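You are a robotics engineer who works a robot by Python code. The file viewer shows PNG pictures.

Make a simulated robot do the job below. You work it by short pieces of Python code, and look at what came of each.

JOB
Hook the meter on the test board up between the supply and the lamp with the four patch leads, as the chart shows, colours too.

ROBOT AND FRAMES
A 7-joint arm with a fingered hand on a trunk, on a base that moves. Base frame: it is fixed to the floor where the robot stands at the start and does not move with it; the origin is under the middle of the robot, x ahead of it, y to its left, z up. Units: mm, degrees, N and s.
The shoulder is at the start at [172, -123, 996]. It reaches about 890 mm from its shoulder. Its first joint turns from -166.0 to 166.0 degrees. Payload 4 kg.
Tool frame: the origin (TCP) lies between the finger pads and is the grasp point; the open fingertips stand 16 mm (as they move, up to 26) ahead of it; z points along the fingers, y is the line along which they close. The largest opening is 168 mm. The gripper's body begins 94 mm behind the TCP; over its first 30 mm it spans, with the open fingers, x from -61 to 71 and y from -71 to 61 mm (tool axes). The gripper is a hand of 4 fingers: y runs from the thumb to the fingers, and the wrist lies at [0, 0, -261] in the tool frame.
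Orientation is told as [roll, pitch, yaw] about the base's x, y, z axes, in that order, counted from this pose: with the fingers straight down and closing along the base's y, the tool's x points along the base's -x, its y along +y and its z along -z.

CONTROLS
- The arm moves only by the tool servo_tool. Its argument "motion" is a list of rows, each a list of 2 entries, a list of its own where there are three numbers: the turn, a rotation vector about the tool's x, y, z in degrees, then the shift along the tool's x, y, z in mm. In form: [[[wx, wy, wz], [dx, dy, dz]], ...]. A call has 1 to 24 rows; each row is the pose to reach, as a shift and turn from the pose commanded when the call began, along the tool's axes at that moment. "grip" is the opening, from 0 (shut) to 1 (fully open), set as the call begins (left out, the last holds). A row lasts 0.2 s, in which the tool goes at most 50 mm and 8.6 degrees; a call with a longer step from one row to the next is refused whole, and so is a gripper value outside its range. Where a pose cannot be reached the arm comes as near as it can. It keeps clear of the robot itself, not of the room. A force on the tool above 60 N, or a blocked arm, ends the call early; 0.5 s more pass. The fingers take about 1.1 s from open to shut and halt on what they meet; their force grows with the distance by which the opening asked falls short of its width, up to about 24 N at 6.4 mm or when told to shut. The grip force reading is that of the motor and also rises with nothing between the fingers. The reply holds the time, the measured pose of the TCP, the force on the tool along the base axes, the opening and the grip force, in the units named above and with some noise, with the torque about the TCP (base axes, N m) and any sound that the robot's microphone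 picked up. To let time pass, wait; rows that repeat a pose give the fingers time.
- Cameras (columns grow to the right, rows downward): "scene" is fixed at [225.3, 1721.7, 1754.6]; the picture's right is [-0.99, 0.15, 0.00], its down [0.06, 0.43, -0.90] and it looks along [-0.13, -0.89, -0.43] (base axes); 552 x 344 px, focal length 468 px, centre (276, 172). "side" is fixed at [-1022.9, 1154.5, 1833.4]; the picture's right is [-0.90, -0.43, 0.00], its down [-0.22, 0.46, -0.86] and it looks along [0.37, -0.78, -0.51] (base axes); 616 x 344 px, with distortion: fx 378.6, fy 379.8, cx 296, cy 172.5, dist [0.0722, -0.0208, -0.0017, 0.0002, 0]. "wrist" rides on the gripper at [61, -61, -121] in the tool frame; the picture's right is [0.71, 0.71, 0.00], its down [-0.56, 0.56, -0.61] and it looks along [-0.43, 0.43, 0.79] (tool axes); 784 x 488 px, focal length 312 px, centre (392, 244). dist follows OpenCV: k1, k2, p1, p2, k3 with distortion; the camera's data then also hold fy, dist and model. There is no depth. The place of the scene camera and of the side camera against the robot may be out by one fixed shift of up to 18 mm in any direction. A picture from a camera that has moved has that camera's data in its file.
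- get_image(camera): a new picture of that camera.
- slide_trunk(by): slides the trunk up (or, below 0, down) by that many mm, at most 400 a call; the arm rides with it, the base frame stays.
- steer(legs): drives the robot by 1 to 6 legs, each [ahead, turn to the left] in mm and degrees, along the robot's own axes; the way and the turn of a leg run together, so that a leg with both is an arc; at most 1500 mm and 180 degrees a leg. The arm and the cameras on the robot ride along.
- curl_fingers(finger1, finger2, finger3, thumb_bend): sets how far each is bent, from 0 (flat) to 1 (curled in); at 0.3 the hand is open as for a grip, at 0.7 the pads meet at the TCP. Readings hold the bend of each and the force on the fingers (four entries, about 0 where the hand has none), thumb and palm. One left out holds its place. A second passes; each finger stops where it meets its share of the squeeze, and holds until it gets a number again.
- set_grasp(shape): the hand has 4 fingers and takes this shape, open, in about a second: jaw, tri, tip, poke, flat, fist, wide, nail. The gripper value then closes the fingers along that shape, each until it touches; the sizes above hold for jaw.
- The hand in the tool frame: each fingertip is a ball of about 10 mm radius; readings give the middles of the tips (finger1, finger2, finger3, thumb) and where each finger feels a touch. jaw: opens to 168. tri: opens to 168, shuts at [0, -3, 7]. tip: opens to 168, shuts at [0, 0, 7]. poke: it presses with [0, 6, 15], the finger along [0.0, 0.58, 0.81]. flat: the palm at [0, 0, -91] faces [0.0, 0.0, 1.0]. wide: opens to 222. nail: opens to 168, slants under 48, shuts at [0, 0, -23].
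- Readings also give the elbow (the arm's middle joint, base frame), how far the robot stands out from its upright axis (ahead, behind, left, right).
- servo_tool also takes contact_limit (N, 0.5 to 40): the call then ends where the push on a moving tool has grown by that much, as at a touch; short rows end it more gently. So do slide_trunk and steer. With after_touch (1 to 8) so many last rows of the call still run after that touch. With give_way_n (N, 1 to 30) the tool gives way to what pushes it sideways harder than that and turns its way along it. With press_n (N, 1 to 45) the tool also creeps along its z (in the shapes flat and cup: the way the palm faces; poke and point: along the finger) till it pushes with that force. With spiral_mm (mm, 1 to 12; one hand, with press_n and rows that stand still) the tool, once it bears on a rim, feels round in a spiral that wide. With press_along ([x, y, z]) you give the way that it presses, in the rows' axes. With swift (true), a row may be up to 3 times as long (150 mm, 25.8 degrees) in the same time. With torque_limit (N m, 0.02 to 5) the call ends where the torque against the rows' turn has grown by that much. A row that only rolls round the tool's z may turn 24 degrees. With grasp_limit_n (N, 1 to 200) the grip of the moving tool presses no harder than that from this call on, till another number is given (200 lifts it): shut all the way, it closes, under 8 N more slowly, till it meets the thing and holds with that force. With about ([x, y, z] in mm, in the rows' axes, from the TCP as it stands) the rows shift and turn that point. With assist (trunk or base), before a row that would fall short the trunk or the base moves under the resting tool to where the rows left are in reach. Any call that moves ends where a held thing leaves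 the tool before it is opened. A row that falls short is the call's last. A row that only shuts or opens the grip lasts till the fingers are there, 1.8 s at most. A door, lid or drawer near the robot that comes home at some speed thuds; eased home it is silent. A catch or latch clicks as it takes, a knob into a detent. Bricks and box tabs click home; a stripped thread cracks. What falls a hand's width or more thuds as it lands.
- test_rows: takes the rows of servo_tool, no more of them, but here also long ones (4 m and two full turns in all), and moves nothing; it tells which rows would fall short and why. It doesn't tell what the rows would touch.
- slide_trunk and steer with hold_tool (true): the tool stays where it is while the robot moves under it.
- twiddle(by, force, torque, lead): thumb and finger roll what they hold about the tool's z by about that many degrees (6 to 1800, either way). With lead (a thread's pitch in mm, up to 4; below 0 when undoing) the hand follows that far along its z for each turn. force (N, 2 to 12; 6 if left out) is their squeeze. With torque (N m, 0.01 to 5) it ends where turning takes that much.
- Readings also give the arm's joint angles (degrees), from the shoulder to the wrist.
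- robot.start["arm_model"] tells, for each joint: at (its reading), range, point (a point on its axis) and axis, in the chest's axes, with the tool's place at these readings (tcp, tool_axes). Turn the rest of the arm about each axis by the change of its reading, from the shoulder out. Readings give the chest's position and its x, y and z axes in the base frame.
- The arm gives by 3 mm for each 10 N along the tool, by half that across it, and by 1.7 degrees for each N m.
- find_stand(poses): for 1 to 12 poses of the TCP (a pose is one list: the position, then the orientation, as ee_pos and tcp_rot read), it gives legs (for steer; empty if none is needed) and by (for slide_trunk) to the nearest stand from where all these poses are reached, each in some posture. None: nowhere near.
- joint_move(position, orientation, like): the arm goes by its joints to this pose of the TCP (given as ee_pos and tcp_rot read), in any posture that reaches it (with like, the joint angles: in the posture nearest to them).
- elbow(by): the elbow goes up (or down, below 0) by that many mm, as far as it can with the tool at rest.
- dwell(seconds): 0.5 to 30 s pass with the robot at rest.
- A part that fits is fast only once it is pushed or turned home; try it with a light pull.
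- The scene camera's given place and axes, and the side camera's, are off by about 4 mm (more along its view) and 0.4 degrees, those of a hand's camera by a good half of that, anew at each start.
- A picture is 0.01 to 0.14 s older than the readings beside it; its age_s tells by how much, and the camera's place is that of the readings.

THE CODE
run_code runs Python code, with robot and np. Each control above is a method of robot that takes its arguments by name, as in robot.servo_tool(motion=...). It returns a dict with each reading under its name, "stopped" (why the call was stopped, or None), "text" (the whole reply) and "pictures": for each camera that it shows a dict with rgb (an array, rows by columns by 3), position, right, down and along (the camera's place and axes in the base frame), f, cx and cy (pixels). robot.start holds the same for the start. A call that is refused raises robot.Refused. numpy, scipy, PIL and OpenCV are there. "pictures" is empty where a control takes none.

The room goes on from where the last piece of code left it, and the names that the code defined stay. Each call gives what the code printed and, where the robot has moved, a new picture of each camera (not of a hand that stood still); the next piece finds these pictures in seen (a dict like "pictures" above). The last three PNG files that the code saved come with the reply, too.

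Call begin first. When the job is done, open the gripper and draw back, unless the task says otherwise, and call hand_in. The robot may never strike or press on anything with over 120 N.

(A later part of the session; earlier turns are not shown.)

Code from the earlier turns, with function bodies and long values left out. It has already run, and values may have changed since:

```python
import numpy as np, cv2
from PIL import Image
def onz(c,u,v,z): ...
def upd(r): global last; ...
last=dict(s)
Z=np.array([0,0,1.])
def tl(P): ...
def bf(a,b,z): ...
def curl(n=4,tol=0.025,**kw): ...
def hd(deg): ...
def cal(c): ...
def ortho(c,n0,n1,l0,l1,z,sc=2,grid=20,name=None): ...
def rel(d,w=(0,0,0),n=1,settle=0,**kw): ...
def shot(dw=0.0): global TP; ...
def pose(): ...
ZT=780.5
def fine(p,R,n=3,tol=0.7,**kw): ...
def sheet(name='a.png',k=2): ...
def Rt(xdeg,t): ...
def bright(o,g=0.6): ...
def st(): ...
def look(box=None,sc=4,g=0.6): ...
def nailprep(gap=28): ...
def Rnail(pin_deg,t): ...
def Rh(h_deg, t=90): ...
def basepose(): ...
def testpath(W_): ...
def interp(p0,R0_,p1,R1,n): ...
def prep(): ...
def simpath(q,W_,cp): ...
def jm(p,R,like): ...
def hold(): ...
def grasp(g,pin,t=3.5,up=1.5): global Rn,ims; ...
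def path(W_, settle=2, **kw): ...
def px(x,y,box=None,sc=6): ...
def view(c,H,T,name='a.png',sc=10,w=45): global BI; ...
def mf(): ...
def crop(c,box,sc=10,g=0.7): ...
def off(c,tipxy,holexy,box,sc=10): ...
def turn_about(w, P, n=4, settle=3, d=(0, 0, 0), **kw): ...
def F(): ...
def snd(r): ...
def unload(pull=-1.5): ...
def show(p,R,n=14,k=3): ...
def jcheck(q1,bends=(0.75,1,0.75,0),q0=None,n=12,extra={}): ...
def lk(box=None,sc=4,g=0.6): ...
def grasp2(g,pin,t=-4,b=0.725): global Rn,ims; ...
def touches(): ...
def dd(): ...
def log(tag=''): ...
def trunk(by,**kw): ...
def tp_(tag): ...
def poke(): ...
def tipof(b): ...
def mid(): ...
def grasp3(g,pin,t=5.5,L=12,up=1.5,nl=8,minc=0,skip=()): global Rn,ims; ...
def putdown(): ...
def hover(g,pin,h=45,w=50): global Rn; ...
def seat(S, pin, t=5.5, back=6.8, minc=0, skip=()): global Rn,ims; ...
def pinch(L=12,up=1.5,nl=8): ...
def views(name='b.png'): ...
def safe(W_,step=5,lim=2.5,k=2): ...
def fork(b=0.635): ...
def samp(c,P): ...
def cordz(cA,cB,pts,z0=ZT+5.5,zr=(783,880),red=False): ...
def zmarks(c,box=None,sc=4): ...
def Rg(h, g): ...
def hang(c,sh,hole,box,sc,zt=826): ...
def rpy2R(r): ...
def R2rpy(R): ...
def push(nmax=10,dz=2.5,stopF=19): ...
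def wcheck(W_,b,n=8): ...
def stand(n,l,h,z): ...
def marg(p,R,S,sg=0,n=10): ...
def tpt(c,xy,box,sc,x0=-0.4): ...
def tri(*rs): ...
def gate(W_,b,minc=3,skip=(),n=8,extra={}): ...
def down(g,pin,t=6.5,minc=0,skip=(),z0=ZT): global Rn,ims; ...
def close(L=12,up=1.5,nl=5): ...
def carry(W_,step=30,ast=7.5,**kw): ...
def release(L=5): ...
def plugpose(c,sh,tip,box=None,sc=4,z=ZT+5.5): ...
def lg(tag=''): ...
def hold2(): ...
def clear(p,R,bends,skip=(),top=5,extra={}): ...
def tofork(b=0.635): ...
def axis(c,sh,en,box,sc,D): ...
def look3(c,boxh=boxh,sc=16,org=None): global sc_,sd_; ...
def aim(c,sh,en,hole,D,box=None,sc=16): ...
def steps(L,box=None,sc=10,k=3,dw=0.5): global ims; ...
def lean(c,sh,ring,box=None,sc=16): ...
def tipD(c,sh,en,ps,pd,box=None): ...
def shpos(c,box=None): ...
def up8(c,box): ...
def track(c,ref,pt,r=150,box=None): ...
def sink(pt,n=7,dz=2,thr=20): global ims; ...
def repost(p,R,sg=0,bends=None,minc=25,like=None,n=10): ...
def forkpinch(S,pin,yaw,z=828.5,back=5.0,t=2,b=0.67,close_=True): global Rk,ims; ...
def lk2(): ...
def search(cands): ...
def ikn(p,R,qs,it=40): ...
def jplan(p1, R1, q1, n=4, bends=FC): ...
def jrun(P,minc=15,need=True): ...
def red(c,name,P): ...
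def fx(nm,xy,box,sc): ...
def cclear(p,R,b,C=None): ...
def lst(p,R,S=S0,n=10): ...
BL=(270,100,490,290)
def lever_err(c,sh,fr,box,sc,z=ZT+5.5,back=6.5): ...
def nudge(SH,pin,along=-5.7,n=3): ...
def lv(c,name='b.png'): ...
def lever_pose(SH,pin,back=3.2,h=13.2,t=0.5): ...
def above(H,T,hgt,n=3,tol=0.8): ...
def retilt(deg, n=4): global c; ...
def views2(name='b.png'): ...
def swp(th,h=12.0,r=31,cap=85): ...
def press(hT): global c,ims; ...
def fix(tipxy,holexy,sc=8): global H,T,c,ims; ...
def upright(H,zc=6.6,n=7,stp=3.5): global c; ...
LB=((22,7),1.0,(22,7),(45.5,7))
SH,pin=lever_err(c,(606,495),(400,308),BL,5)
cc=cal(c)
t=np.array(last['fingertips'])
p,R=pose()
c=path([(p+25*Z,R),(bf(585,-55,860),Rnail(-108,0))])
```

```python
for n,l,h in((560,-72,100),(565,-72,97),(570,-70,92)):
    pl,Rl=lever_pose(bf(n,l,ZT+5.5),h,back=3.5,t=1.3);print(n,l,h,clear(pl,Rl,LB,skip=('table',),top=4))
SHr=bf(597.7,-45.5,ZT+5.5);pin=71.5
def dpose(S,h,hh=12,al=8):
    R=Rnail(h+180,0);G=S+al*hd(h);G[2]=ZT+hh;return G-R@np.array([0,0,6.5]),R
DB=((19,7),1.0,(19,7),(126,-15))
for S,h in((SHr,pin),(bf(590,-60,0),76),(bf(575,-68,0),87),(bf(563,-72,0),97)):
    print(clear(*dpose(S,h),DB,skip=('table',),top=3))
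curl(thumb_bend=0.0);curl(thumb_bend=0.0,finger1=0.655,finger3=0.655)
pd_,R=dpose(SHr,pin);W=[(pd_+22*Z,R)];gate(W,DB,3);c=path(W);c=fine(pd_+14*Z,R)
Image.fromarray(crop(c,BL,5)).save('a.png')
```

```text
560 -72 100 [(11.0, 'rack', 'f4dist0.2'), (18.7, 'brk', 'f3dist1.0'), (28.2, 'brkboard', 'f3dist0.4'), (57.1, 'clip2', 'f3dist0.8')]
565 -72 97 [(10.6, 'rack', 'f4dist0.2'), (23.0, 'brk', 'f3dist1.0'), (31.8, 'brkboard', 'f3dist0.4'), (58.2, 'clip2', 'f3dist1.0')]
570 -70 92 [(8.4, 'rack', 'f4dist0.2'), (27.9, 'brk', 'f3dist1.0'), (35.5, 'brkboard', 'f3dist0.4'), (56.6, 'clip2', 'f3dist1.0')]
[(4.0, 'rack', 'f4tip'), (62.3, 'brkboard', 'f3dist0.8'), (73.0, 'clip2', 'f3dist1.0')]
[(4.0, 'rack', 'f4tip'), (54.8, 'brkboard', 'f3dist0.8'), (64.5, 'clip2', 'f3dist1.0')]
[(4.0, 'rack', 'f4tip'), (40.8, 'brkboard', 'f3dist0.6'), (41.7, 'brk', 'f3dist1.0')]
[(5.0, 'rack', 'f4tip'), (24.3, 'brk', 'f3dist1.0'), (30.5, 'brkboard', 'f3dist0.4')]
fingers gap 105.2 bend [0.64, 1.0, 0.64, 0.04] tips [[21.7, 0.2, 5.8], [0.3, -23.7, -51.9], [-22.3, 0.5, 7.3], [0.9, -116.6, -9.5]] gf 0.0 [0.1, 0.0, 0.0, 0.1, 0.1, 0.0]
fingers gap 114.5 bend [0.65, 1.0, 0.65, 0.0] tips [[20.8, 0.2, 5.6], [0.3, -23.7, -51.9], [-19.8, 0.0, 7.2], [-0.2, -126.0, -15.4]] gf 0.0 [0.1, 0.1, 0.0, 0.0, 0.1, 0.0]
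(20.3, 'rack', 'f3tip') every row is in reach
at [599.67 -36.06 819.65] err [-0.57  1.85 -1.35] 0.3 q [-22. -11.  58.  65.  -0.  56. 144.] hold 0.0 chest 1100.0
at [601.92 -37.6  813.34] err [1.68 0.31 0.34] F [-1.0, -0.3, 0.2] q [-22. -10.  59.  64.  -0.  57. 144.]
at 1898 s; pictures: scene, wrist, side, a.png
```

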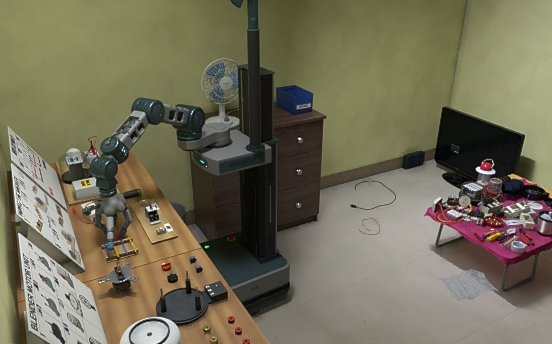

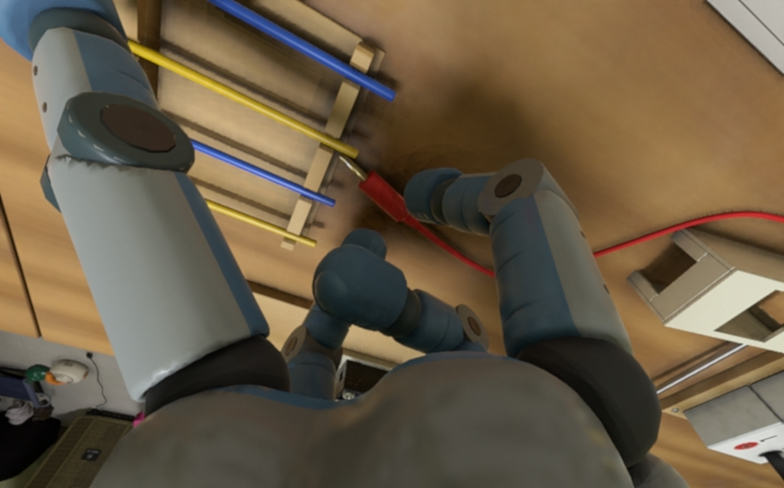

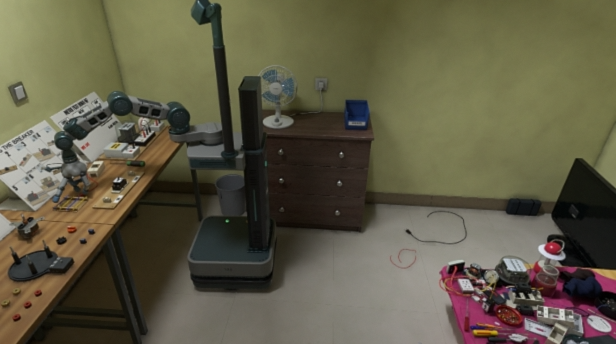

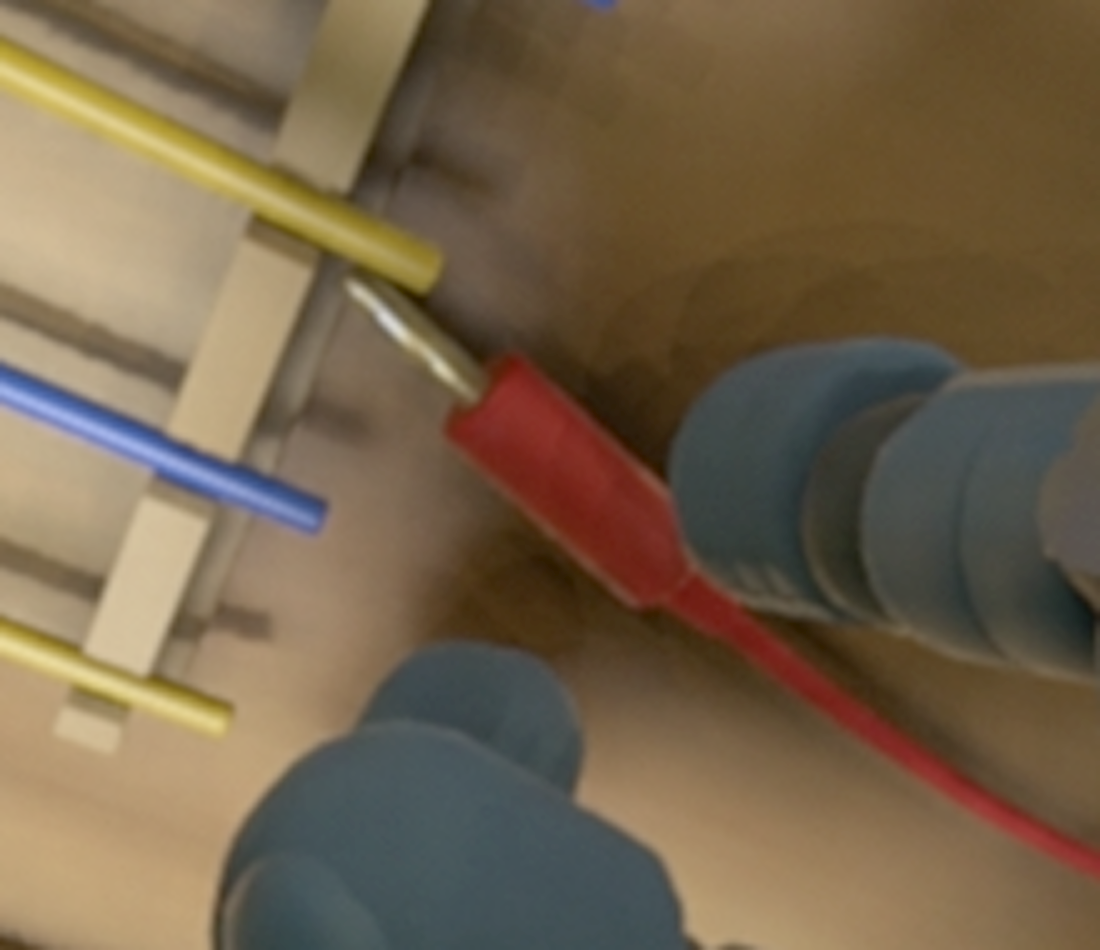

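```python
def dpose(S,h,hh=12,al=8,t=4):
    R=Rnail(h+180,t);G=S+al*hd(h);G[2]=ZT+hh;return G-R@np.array([0,0,6.5]),R
pd_,R=dpose(SHr,71.5);c=fine(pd_+11*Z,R)
def forkh():
    c=shot();t=np.array(last['fingertips']);B=tl(c['tp']+c['tR']@((t[0]+t[2])/2));print('fork',B.round(1),'h %.1f'%(B[2]-ZT));return B[2]-ZT
h=forkh();r=trunk(-(h-13.5),contact_limit=2.0);h=forkh()
if h>12.7 and not r['stopped']: r=trunk(-(h-12),contact_limit=1.6);h=forkh()
for b in (0.675,0.686,0.695):
    upd(robot.curl_fingers(finger1=b,finger3=b));st()
    if hold()>1.2:break
ims=[crop(shot(),BL,3)]
if hold()>0.8:
    r=rel(-16*hd(71.5)+0.4*Z,n=4,settle=1,contact_limit=5);print(r['stopped'],F());st();forkh()
ims.append(crop(shot(),BL,3));sheet()
```

```text
at [599.81 -38.65 809.94] err [-0.29 -0.31 -0.05] F [0.1, 0.2, -0.2] q [-20. -11.  56.  72.  -4.  49. 145.] 
fork [600.4 -38.5 803.5] h 23.0
fork [600.  -40.7 794.7] h 14.2
fork [599.9 -39.6 792.7] h 12.2
  tips [[15.7, 0.0, 6.0], [0.3, -23.7, -51.9], [-15.7, 0.4, 7.2], [-0.2, -126.0, -15.4]] ff [0.0, 0.1, 0.0, 0.0, 0.1] gf 0.1 F [-0.4, 0.2, 0.0] [0.22, -0.07, -0.26] 
  touch 
  tips [[13.9, 0.3, 6.5], [0.3, -23.7, -51.9], [-13.8, 0.4, 6.6], [-0.2, -126.0, -15.4]] ff [0.0, 0.0, 0.0, 0.0, 0.1] gf 0.0 F [-0.7, 0.4, -0.7] [-0.13, 0.21, 0.03] 
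  touch 
  tips [[10.4, -0.8, 8.4], [0.3, -23.7, -51.9], [-10.7, -0.6, 6.2], [-0.2, -126.0, -15.4]] ff [3.7, 0.0, 2.5, 0.0, 0.0] gf 2.8 F [1.7, -1.0, 2.7] [0.06, 0.0, 0.74] 
  touch [[4.3, 0.1, 12.9], -, [-5.4, 1.4, 12.0], -]
None [1.  0.8 3.8]
  tips [[10.3, -0.4, 7.5], [0.3, -23.7, -51.9], [-10.7, -0.6, 6.2], [-0.2, -126.0, -15.4]] ff [3.5, 0.0, 3.7, 0.1, 0.0] gf 3.6 F [0.7, 1.1, 3.8] None 
  touch [[4.6, -0.1, 13.5], -, [-5.7, -0.2, 12.0], -]
fork [594.9 -52.7 794. ] h 13.5
at 1904 s; pictures: scene, wrist, side, a.png
```

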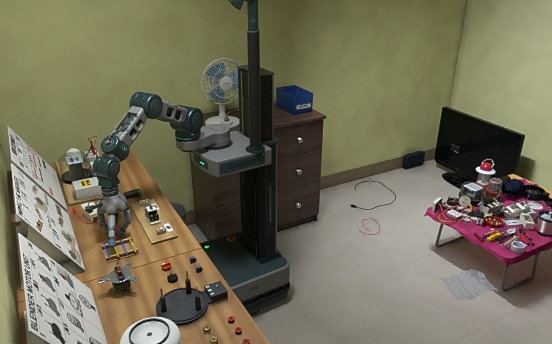

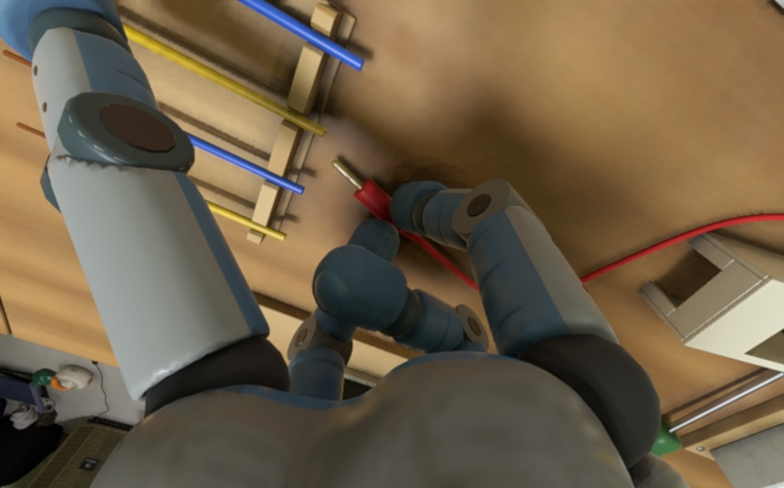

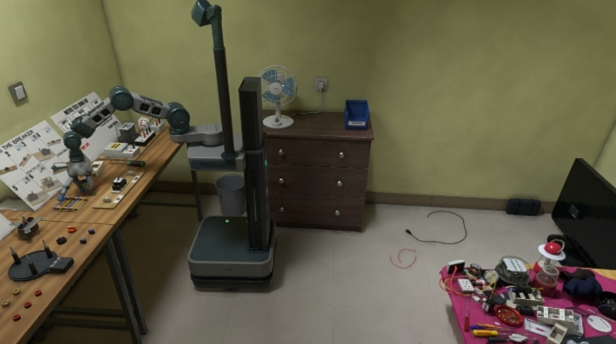

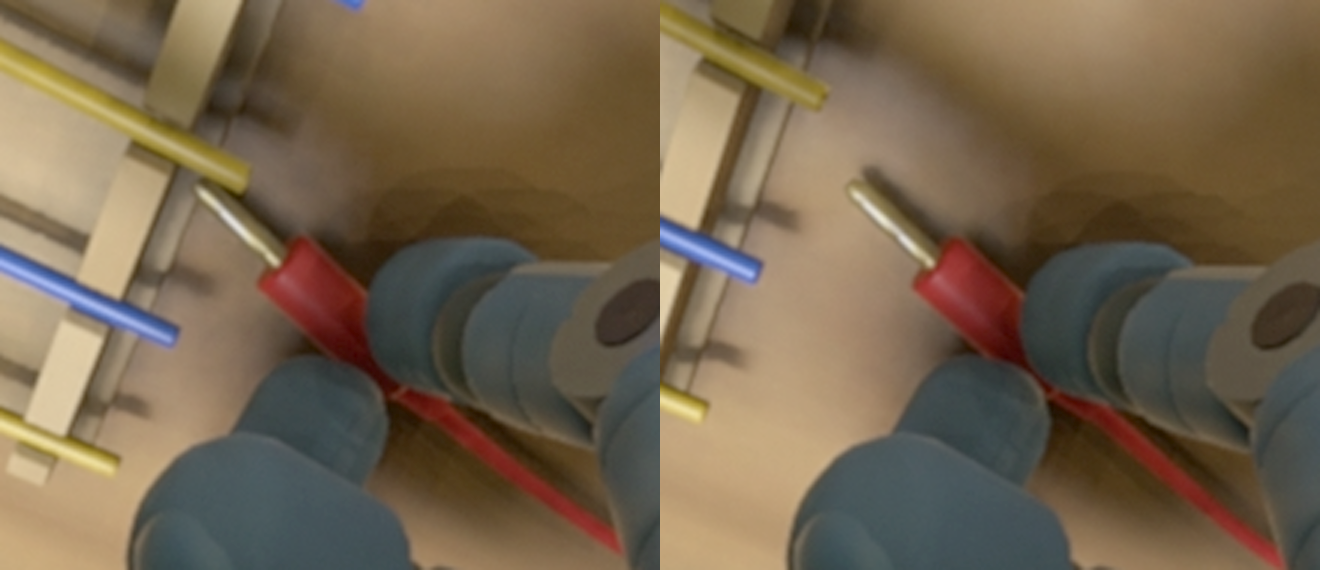

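```python
ims=[]
for d,w in (((-12,-9),8),((-12,-4),8),((-9,-1),7)):
    r=rel(bf(d[0],d[1],0)-0.2*Z,w=(0,0,w),n=4,settle=1,contact_limit=6);print(r['stopped'],F());st();forkh();c=shot();ims.append(cv2.resize(c['rgb'],None,fx=0.8,fy=0.8))
    if r['stopped'] or hold()<0.3:break
upd(robot.curl_fingers(finger1=0.675,finger3=0.675));curl(finger1=0.645,finger3=0.645)
r=trunk(30);c=shot();ims.append(cv2.resize(c['rgb'],None,fx=0.8,fy=0.8));sheet()
c=shot();Image.fromarray(crop(c,BL,5)).save('c.png');ortho(c,500,740,-360,20,ZT+3,sc=3,name='b.png');
```

```text
None [0.7 1.1 5.3]
  tips [[10.3, -0.4, 7.5], [0.3, -23.7, -51.9], [-10.2, -0.3, 6.3], [-0.2, -126.0, -15.4]] ff [4.7, 0.1, 3.5, 0.0, 0.1] gf 3.8 F [0.2, 1.3, 5.3] None 
  touch [[4.7, 0.6, 12.9], -, [-4.6, 0.2, 11.0], -]
fork [583.9 -63.1 792.5] h 12.0
None [1.2 0.7 2.4]
  tips [[10.3, -0.4, 7.5], [0.3, -23.7, -51.9], [-10.2, -0.3, 6.3], [-0.2, -126.0, -15.4]] ff [4.2, 0.0, 2.3, 0.0, 0.0] gf 3.5 F [0.9, 1.1, 2.4] None 
  touch [[4.7, -0.6, 12.9], -, [-3.8, -0.1, 12.2], -]
fork [572.8 -68.1 794.4] h 13.9
None [ 1.7 -1.   2.9]
  tips [[10.3, -0.4, 7.5], [0.3, -23.7, -51.9], [-10.2, -0.3, 6.3], [-0.2, -126.0, -15.4]] ff [4.4, 0.0, 2.3, 0.0, 0.1] gf 3.2 F [1.9, -0.3, 2.9] None 
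  touch [[4.9, -0.3, 12.7], -, [-4.7, 0.8, 11.7], -]
fork [562.4 -68.2 794.7] h 14.2
fingers gap 114.9 bend [0.64, 1.0, 0.64, 0.0] tips [[22.0, -0.8, 5.8], [0.3, -23.7, -51.9], [-22.0, 0.6, 7.7], [-0.2, -126.0, -15.4]] gf 0.1 [0.1, 0.0, 0.0, 0.0, 0.0, 0.0]
at 1911 s; pictures: scene, wrist, side, a.png, c.png, b.png
```

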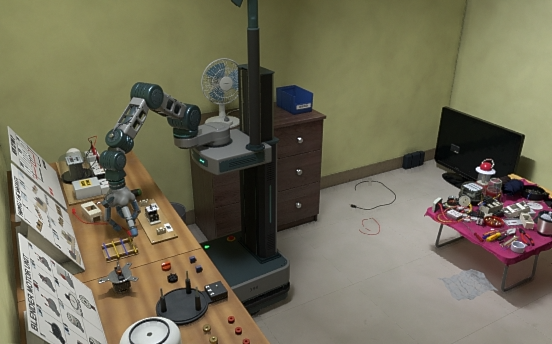

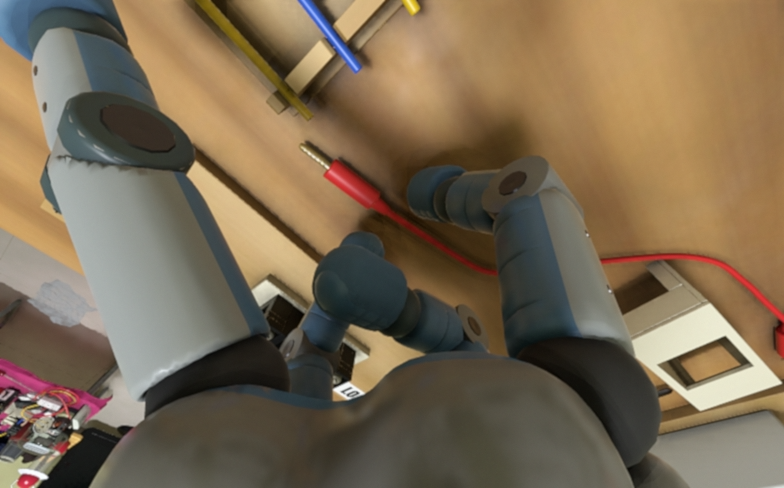

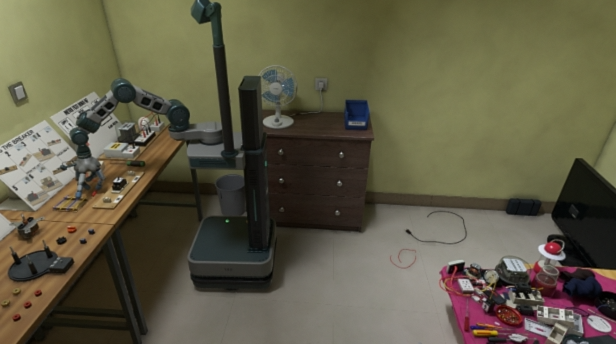

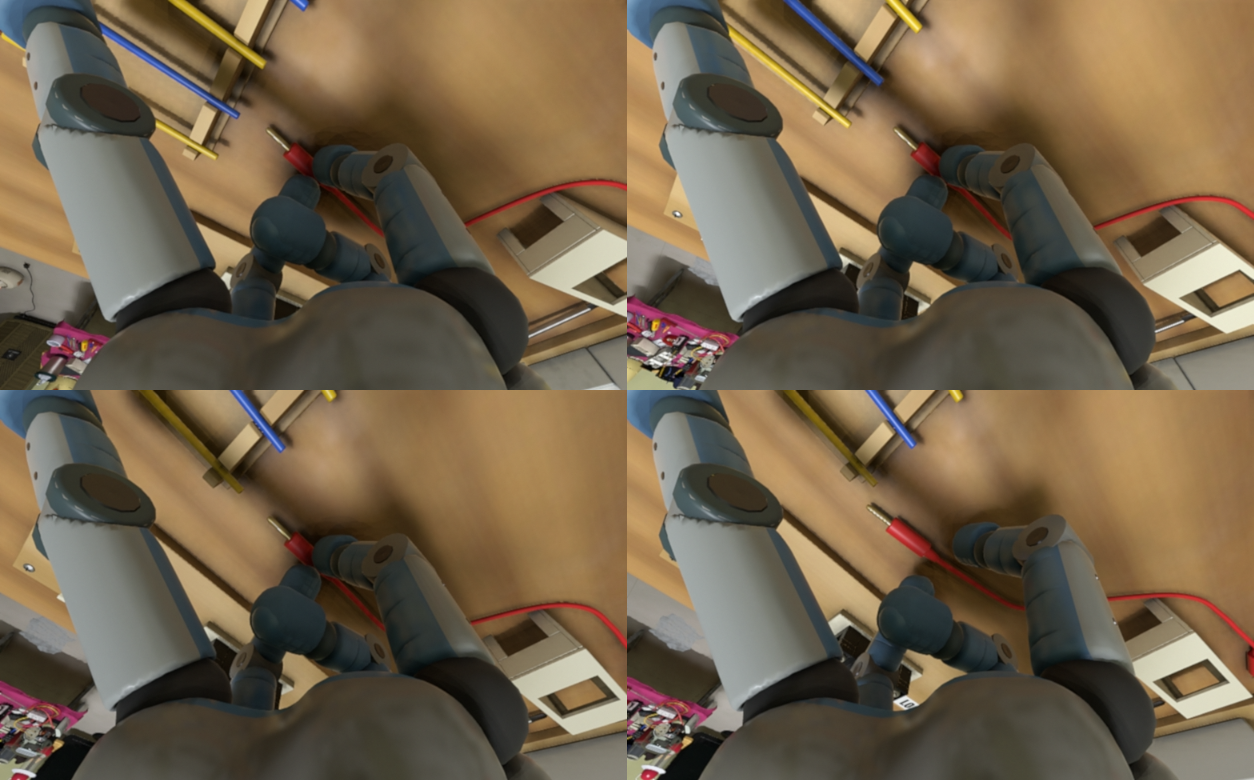

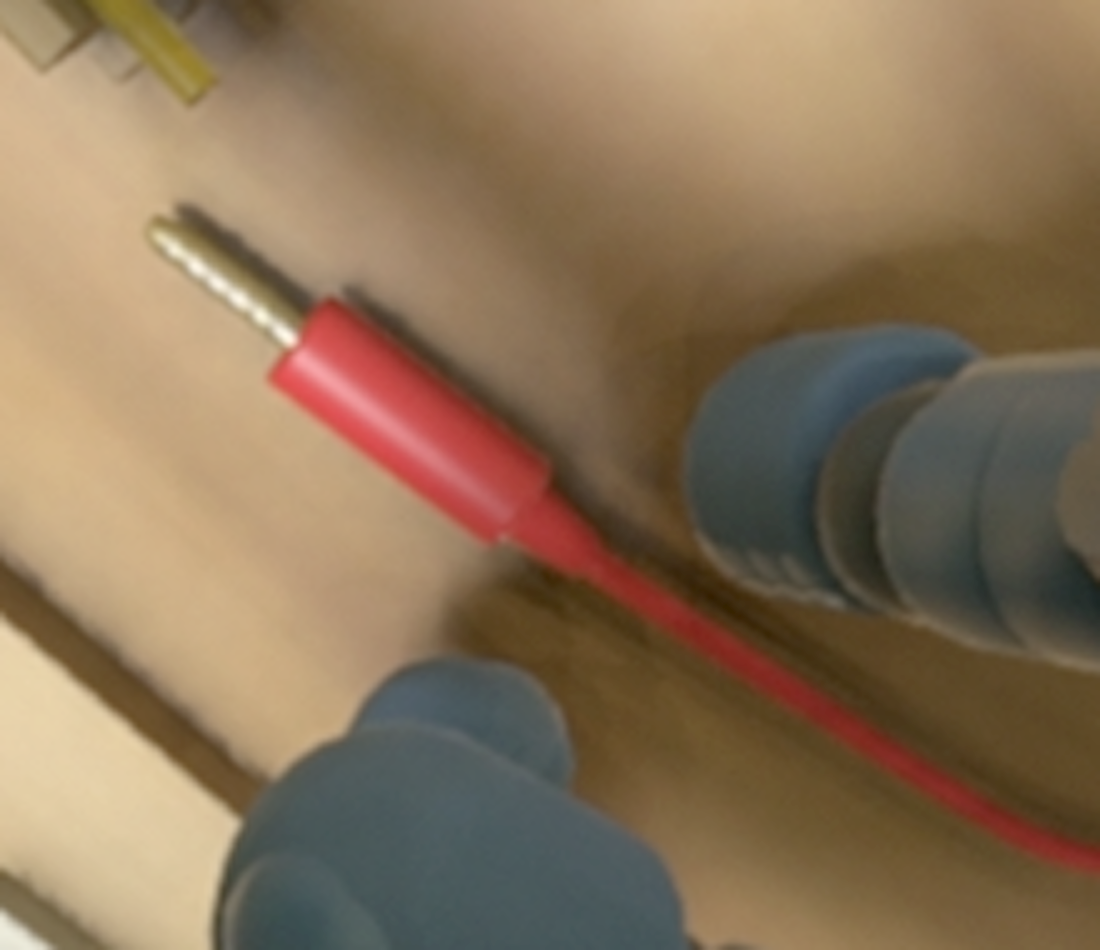

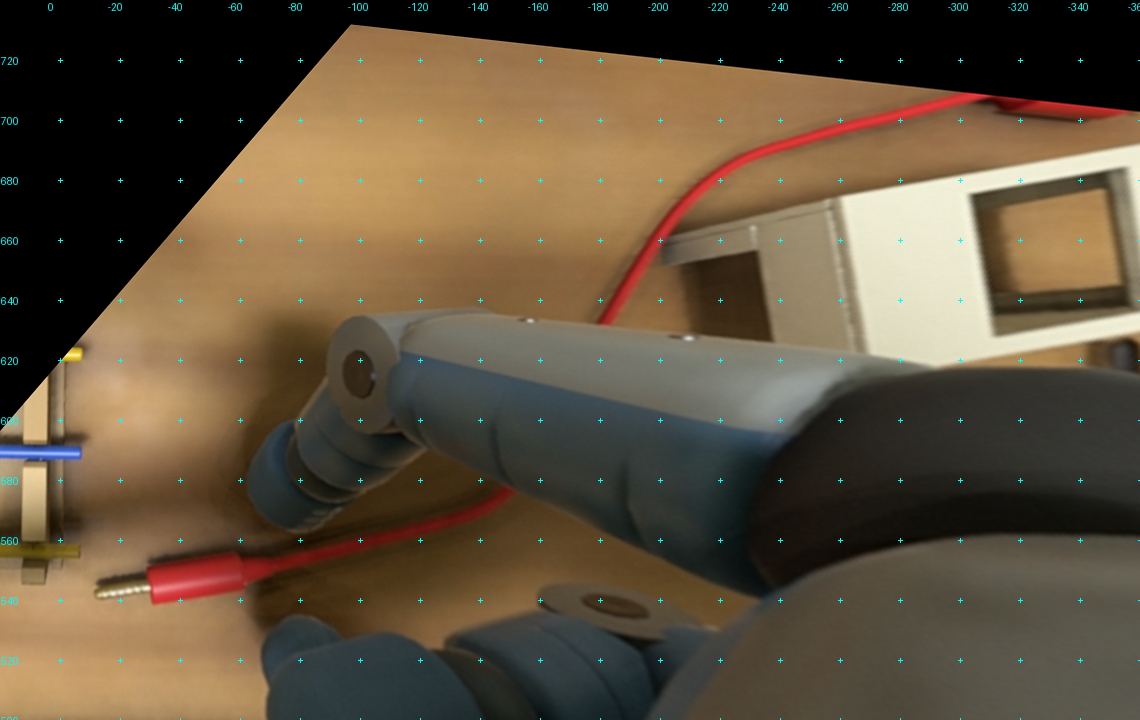

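```python
c=shot(3.0);Image.fromarray(crop(c,BL,5)).save('a.png')
SH,pin=lever_err(c,(522,505),(303,340),BL,5)
RK={'w1':(552.5,559.5,-7,115,789,799),'w2':(586,593,-7,115,789,799),'rail':(546,662,3,13,780,799),'plate':(548,662,-2,115,780,785)}
pl,Rl=lever_pose(SH,pin,back=3.5,t=1.3);print(clear(pl,Rl,LB,skip=('table','rack'),top=5,extra=RK))
```

```text
shoulder [551.4 -58.9 786. ] heading 99.6 len 29.6 hand heading 94.4
fork along -10.5 across -7.7 h 27.9 | thumb from face 83.0 across -18.6 h 59.0
[(1.5, 'w1', 'f4dist0.2'), (6.5, 'rail', 'f4dist0.2'), (8.3, 'plate', 'f4tip'), (13.3, 'brk', 'f3dist1.0'), (21.7, 'brkboard', 'f3dist0.2')]
at 1914 s; pictures: scene, wrist, side, a.png
```

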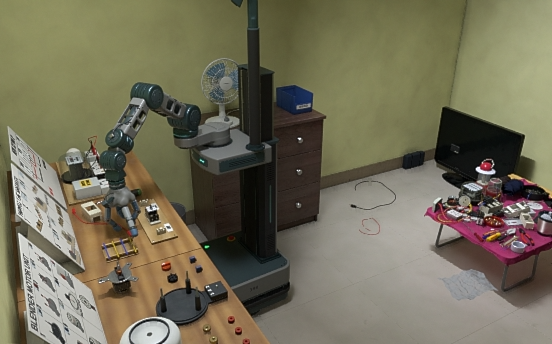

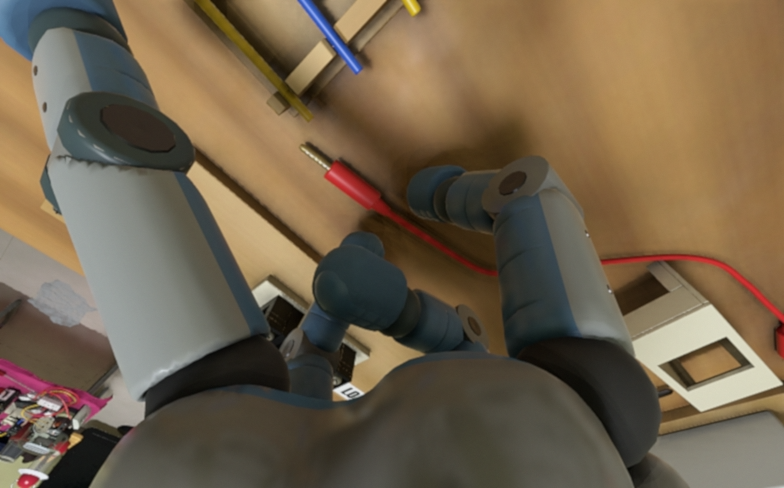

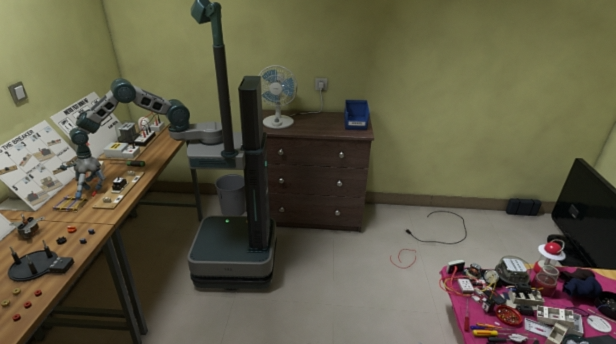

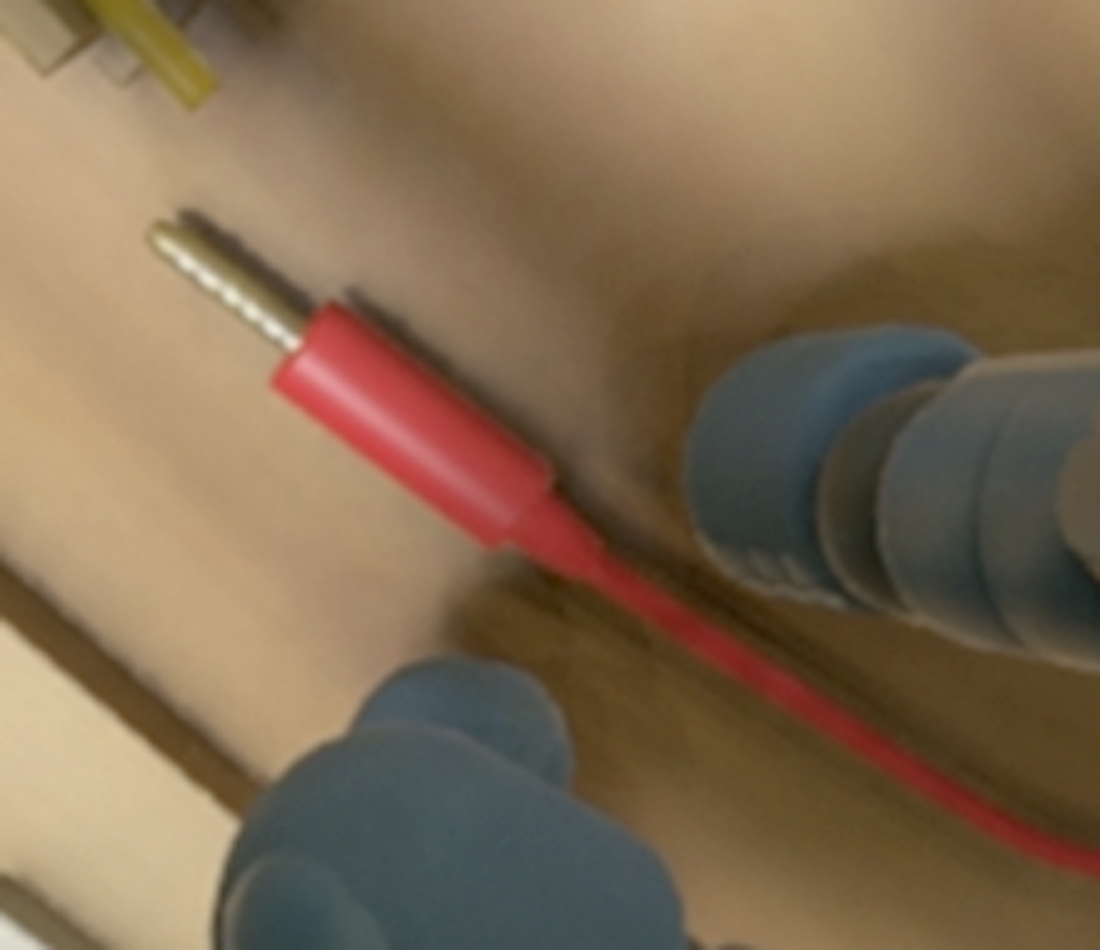

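```python
for z in (792,795,798):print(tl(onz(cal(c),*px(203,98,BL,5),z)).round(1))
c=path([(pl+28*Z,Rl)]);curl(thumb_bend=0.53);curl(thumb_bend=0.53)
c=path([(pl+15*Z,Rl)]);c=fine(pl+11*Z,Rl);st()
Image.fromarray(crop(c,BL,5)).save('a.png');Image.fromarray(crop(c,(200,40,420,230),5)).save('b.png')
```

```text
[559.2  -6.5 792. ]
[560.4  -6.5 795. ]
[561.5  -6.6 798. ]
at [551.53 -62.74 828.36] err [-0.44 -0.25  0.37] 0.4 q [-15. -20.  47.  86.  -2.  47. 119.] hold 0.0 chest 1103.3
fingers gap 35.4 bend [0.64, 1.0, 0.64, 0.53] tips [[22.0, -0.8, 5.8], [0.3, -23.7, -51.9], [-22.0, 0.6, 7.7], [0.2, -44.4, 6.9]] gf 0.1 [0.0, 0.0, 0.1, 0.0, 0.0, 0.1]
fingers gap 35.4 bend [0.64, 1.0, 0.64, 0.53] tips [[22.0, -0.8, 5.8], [0.3, -23.7, -51.9], [-22.0, 0.6, 7.7], [0.2, -44.4, 6.9]] gf 0.0 [0.1, 0.0, 0.0, 0.0, 0.1, 0.0]
at [552.26 -64.99 814.27] err [ 0.29 -2.5  -0.72] 0.3 q [-15. -20.  48.  86.  -2.  45. 118.] hold 0.0 chest 1103.4
at [552.02 -60.79 811.86] err [0.05 1.7  0.87] F [-0.4, -0.2, -0.3] q [-15. -20.  49.  86.  -2.  45. 119.] 
  tips [[22.0, -0.8, 5.8], [0.3, -23.7, -51.9], [-22.0, 0.6, 7.7], [0.2, -44.4, 6.9]] ff [0.0, 0.0, 0.0, 0.1, 0.0] gf 0.0 F [-0.4, -0.2, -0.3] [-0.12, -0.31, 0.32] 
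  touch
at 1921 s; pictures: scene, wrist, side, a.png, b.png
```

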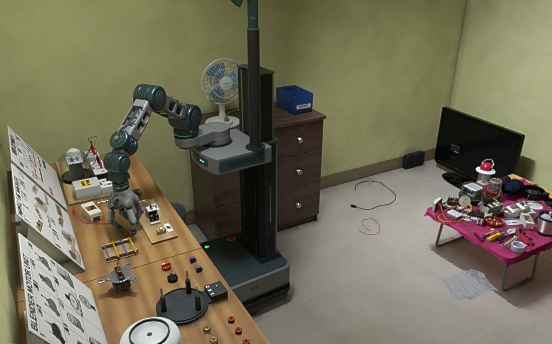

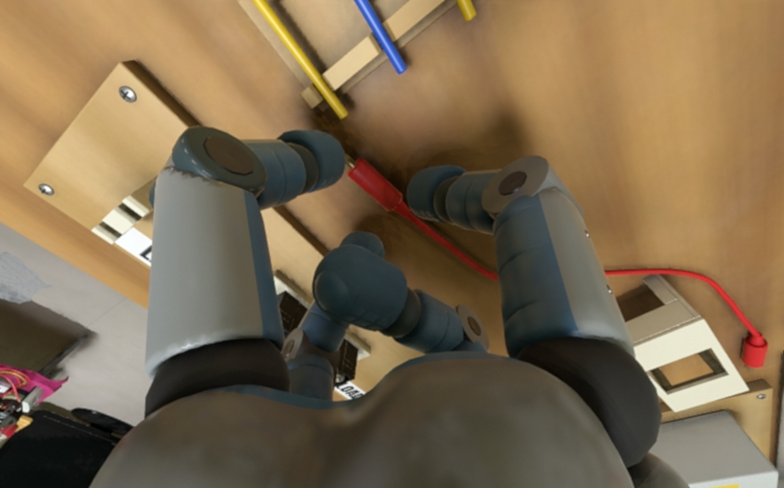

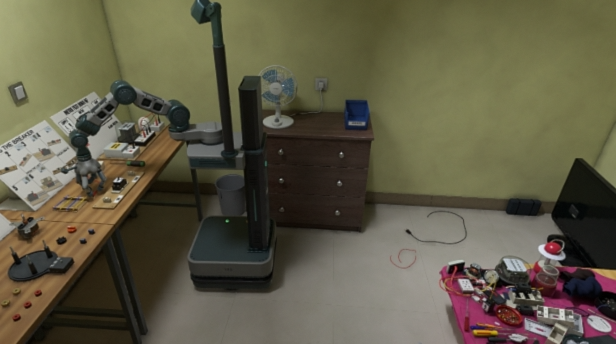

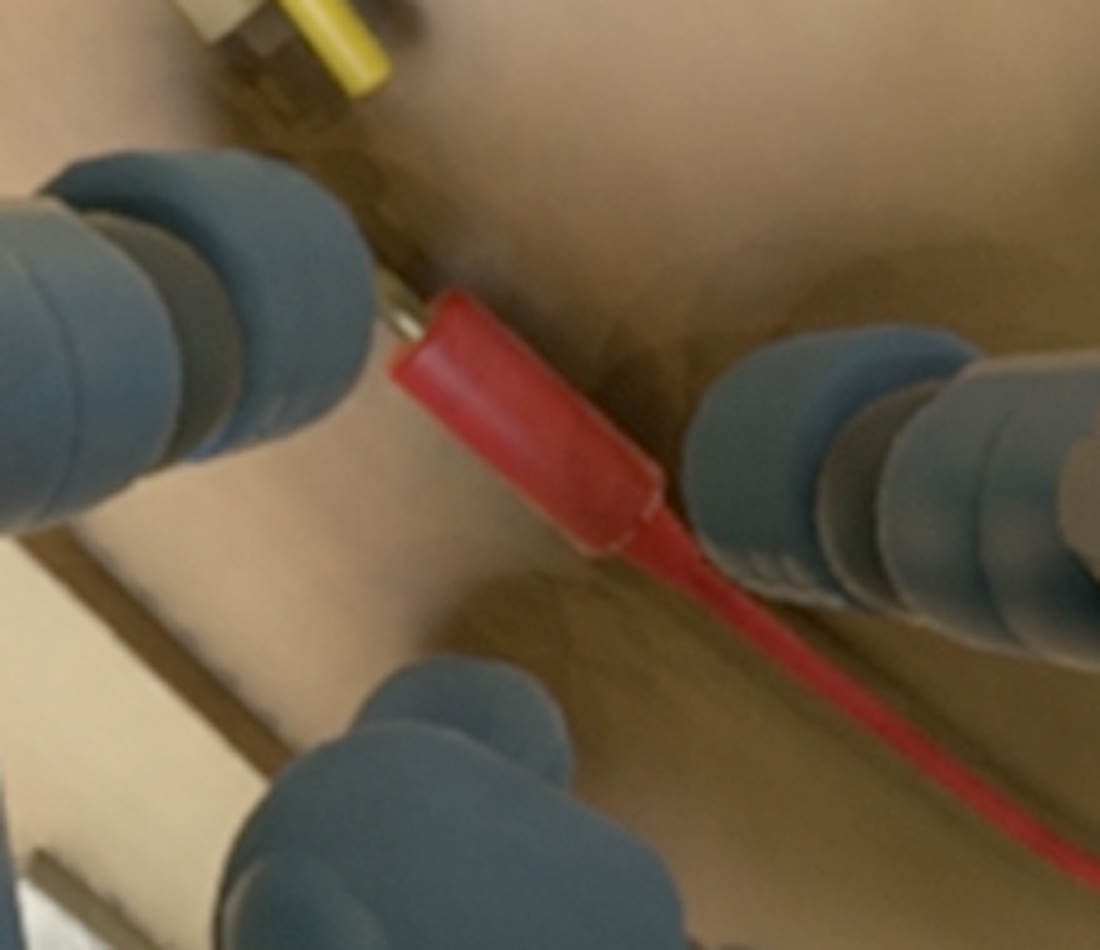

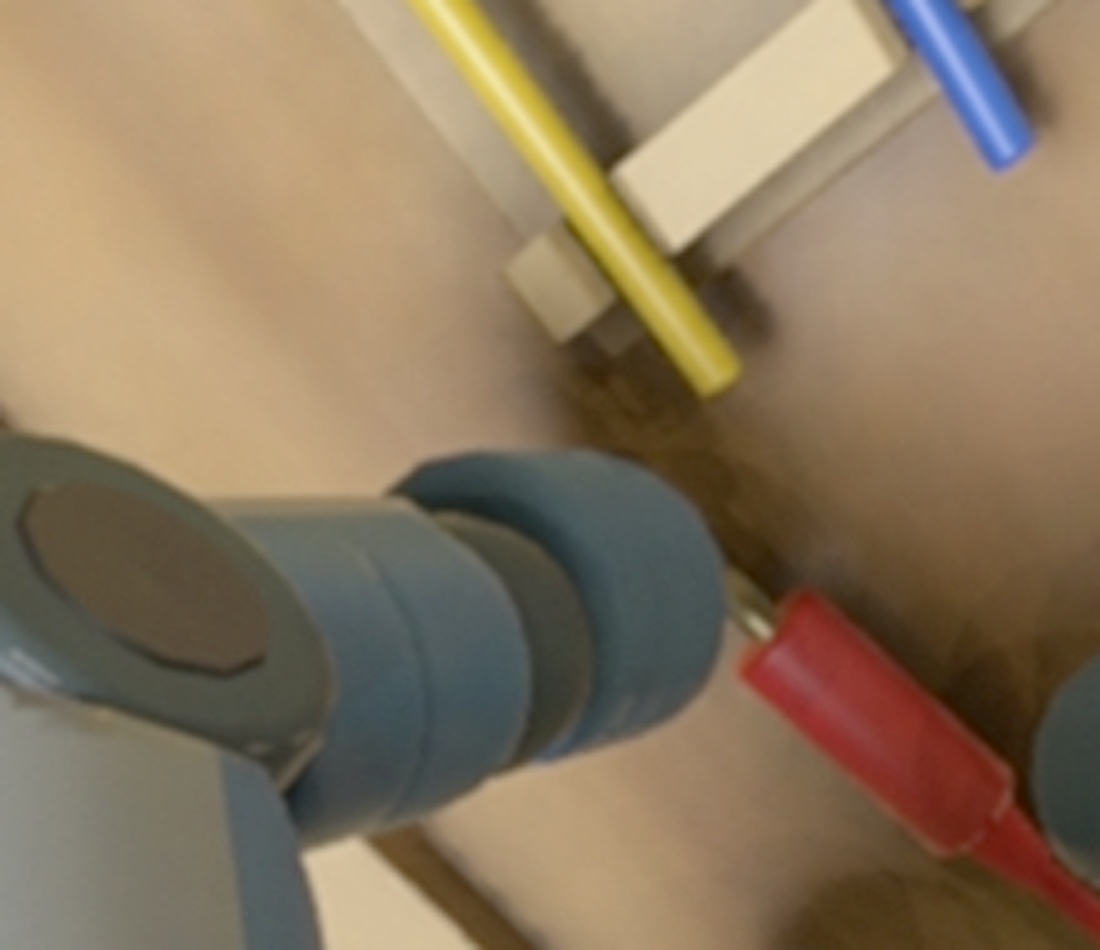

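```python
SH,pin=lever_err(c,(630,514),(424,332),BL,5)
hT=nudge(SH,pin,along=-3.0,n=4)
press(hT);st()
```

```text
shoulder [552.4 -59.5 786. ] heading 99.8 len 29.8 hand heading 99.6
fork along -0.9 across 0.6 h 24.6 | thumb from face 13.4 across 0.3 h 25.5
  err along -2.1 across -0.3 h 25.5
  err along 0.5 across -0.3 h 24.7
thumb h 18.0 fork h 17.0 None [-0.7 -0.4 -0.1] [0.0, 0.1, 0.1, 0.0, 0.0] [  0.2 -44.4   6.9]
thumb h 16.0 fork h 15.1 None [0.1 0.4 0.5] [0.0, 0.1, 0.0, 0.1, 0.2] [  0.2 -44.4   6.9]
thumb h 15.6 fork h 14.6 None [ 0.5  0.8 -0.3] [0.0, 0.0, 0.0, 0.0, 0.2] [  0.2 -44.4   6.9]
thumb h 14.4 fork h 13.4 None [-0.6  0.1  0.3] [0.0, 0.0, 0.1, 0.0, 0.9] [  0.2 -44.4   6.9]
  tips [[22.0, -0.8, 5.8], [0.3, -23.7, -51.9], [-22.0, 0.6, 7.7], [0.2, -44.4, 6.9]] ff [0.0, 0.0, 0.1, 0.0, 0.9] gf 1.3 F [-0.6, -0.1, 0.3] None 
  touch [-, -, -, [0.2, -44.8, 15.5]]
at 1925 s; pictures: scene, wrist, side, a.png, b.png
```

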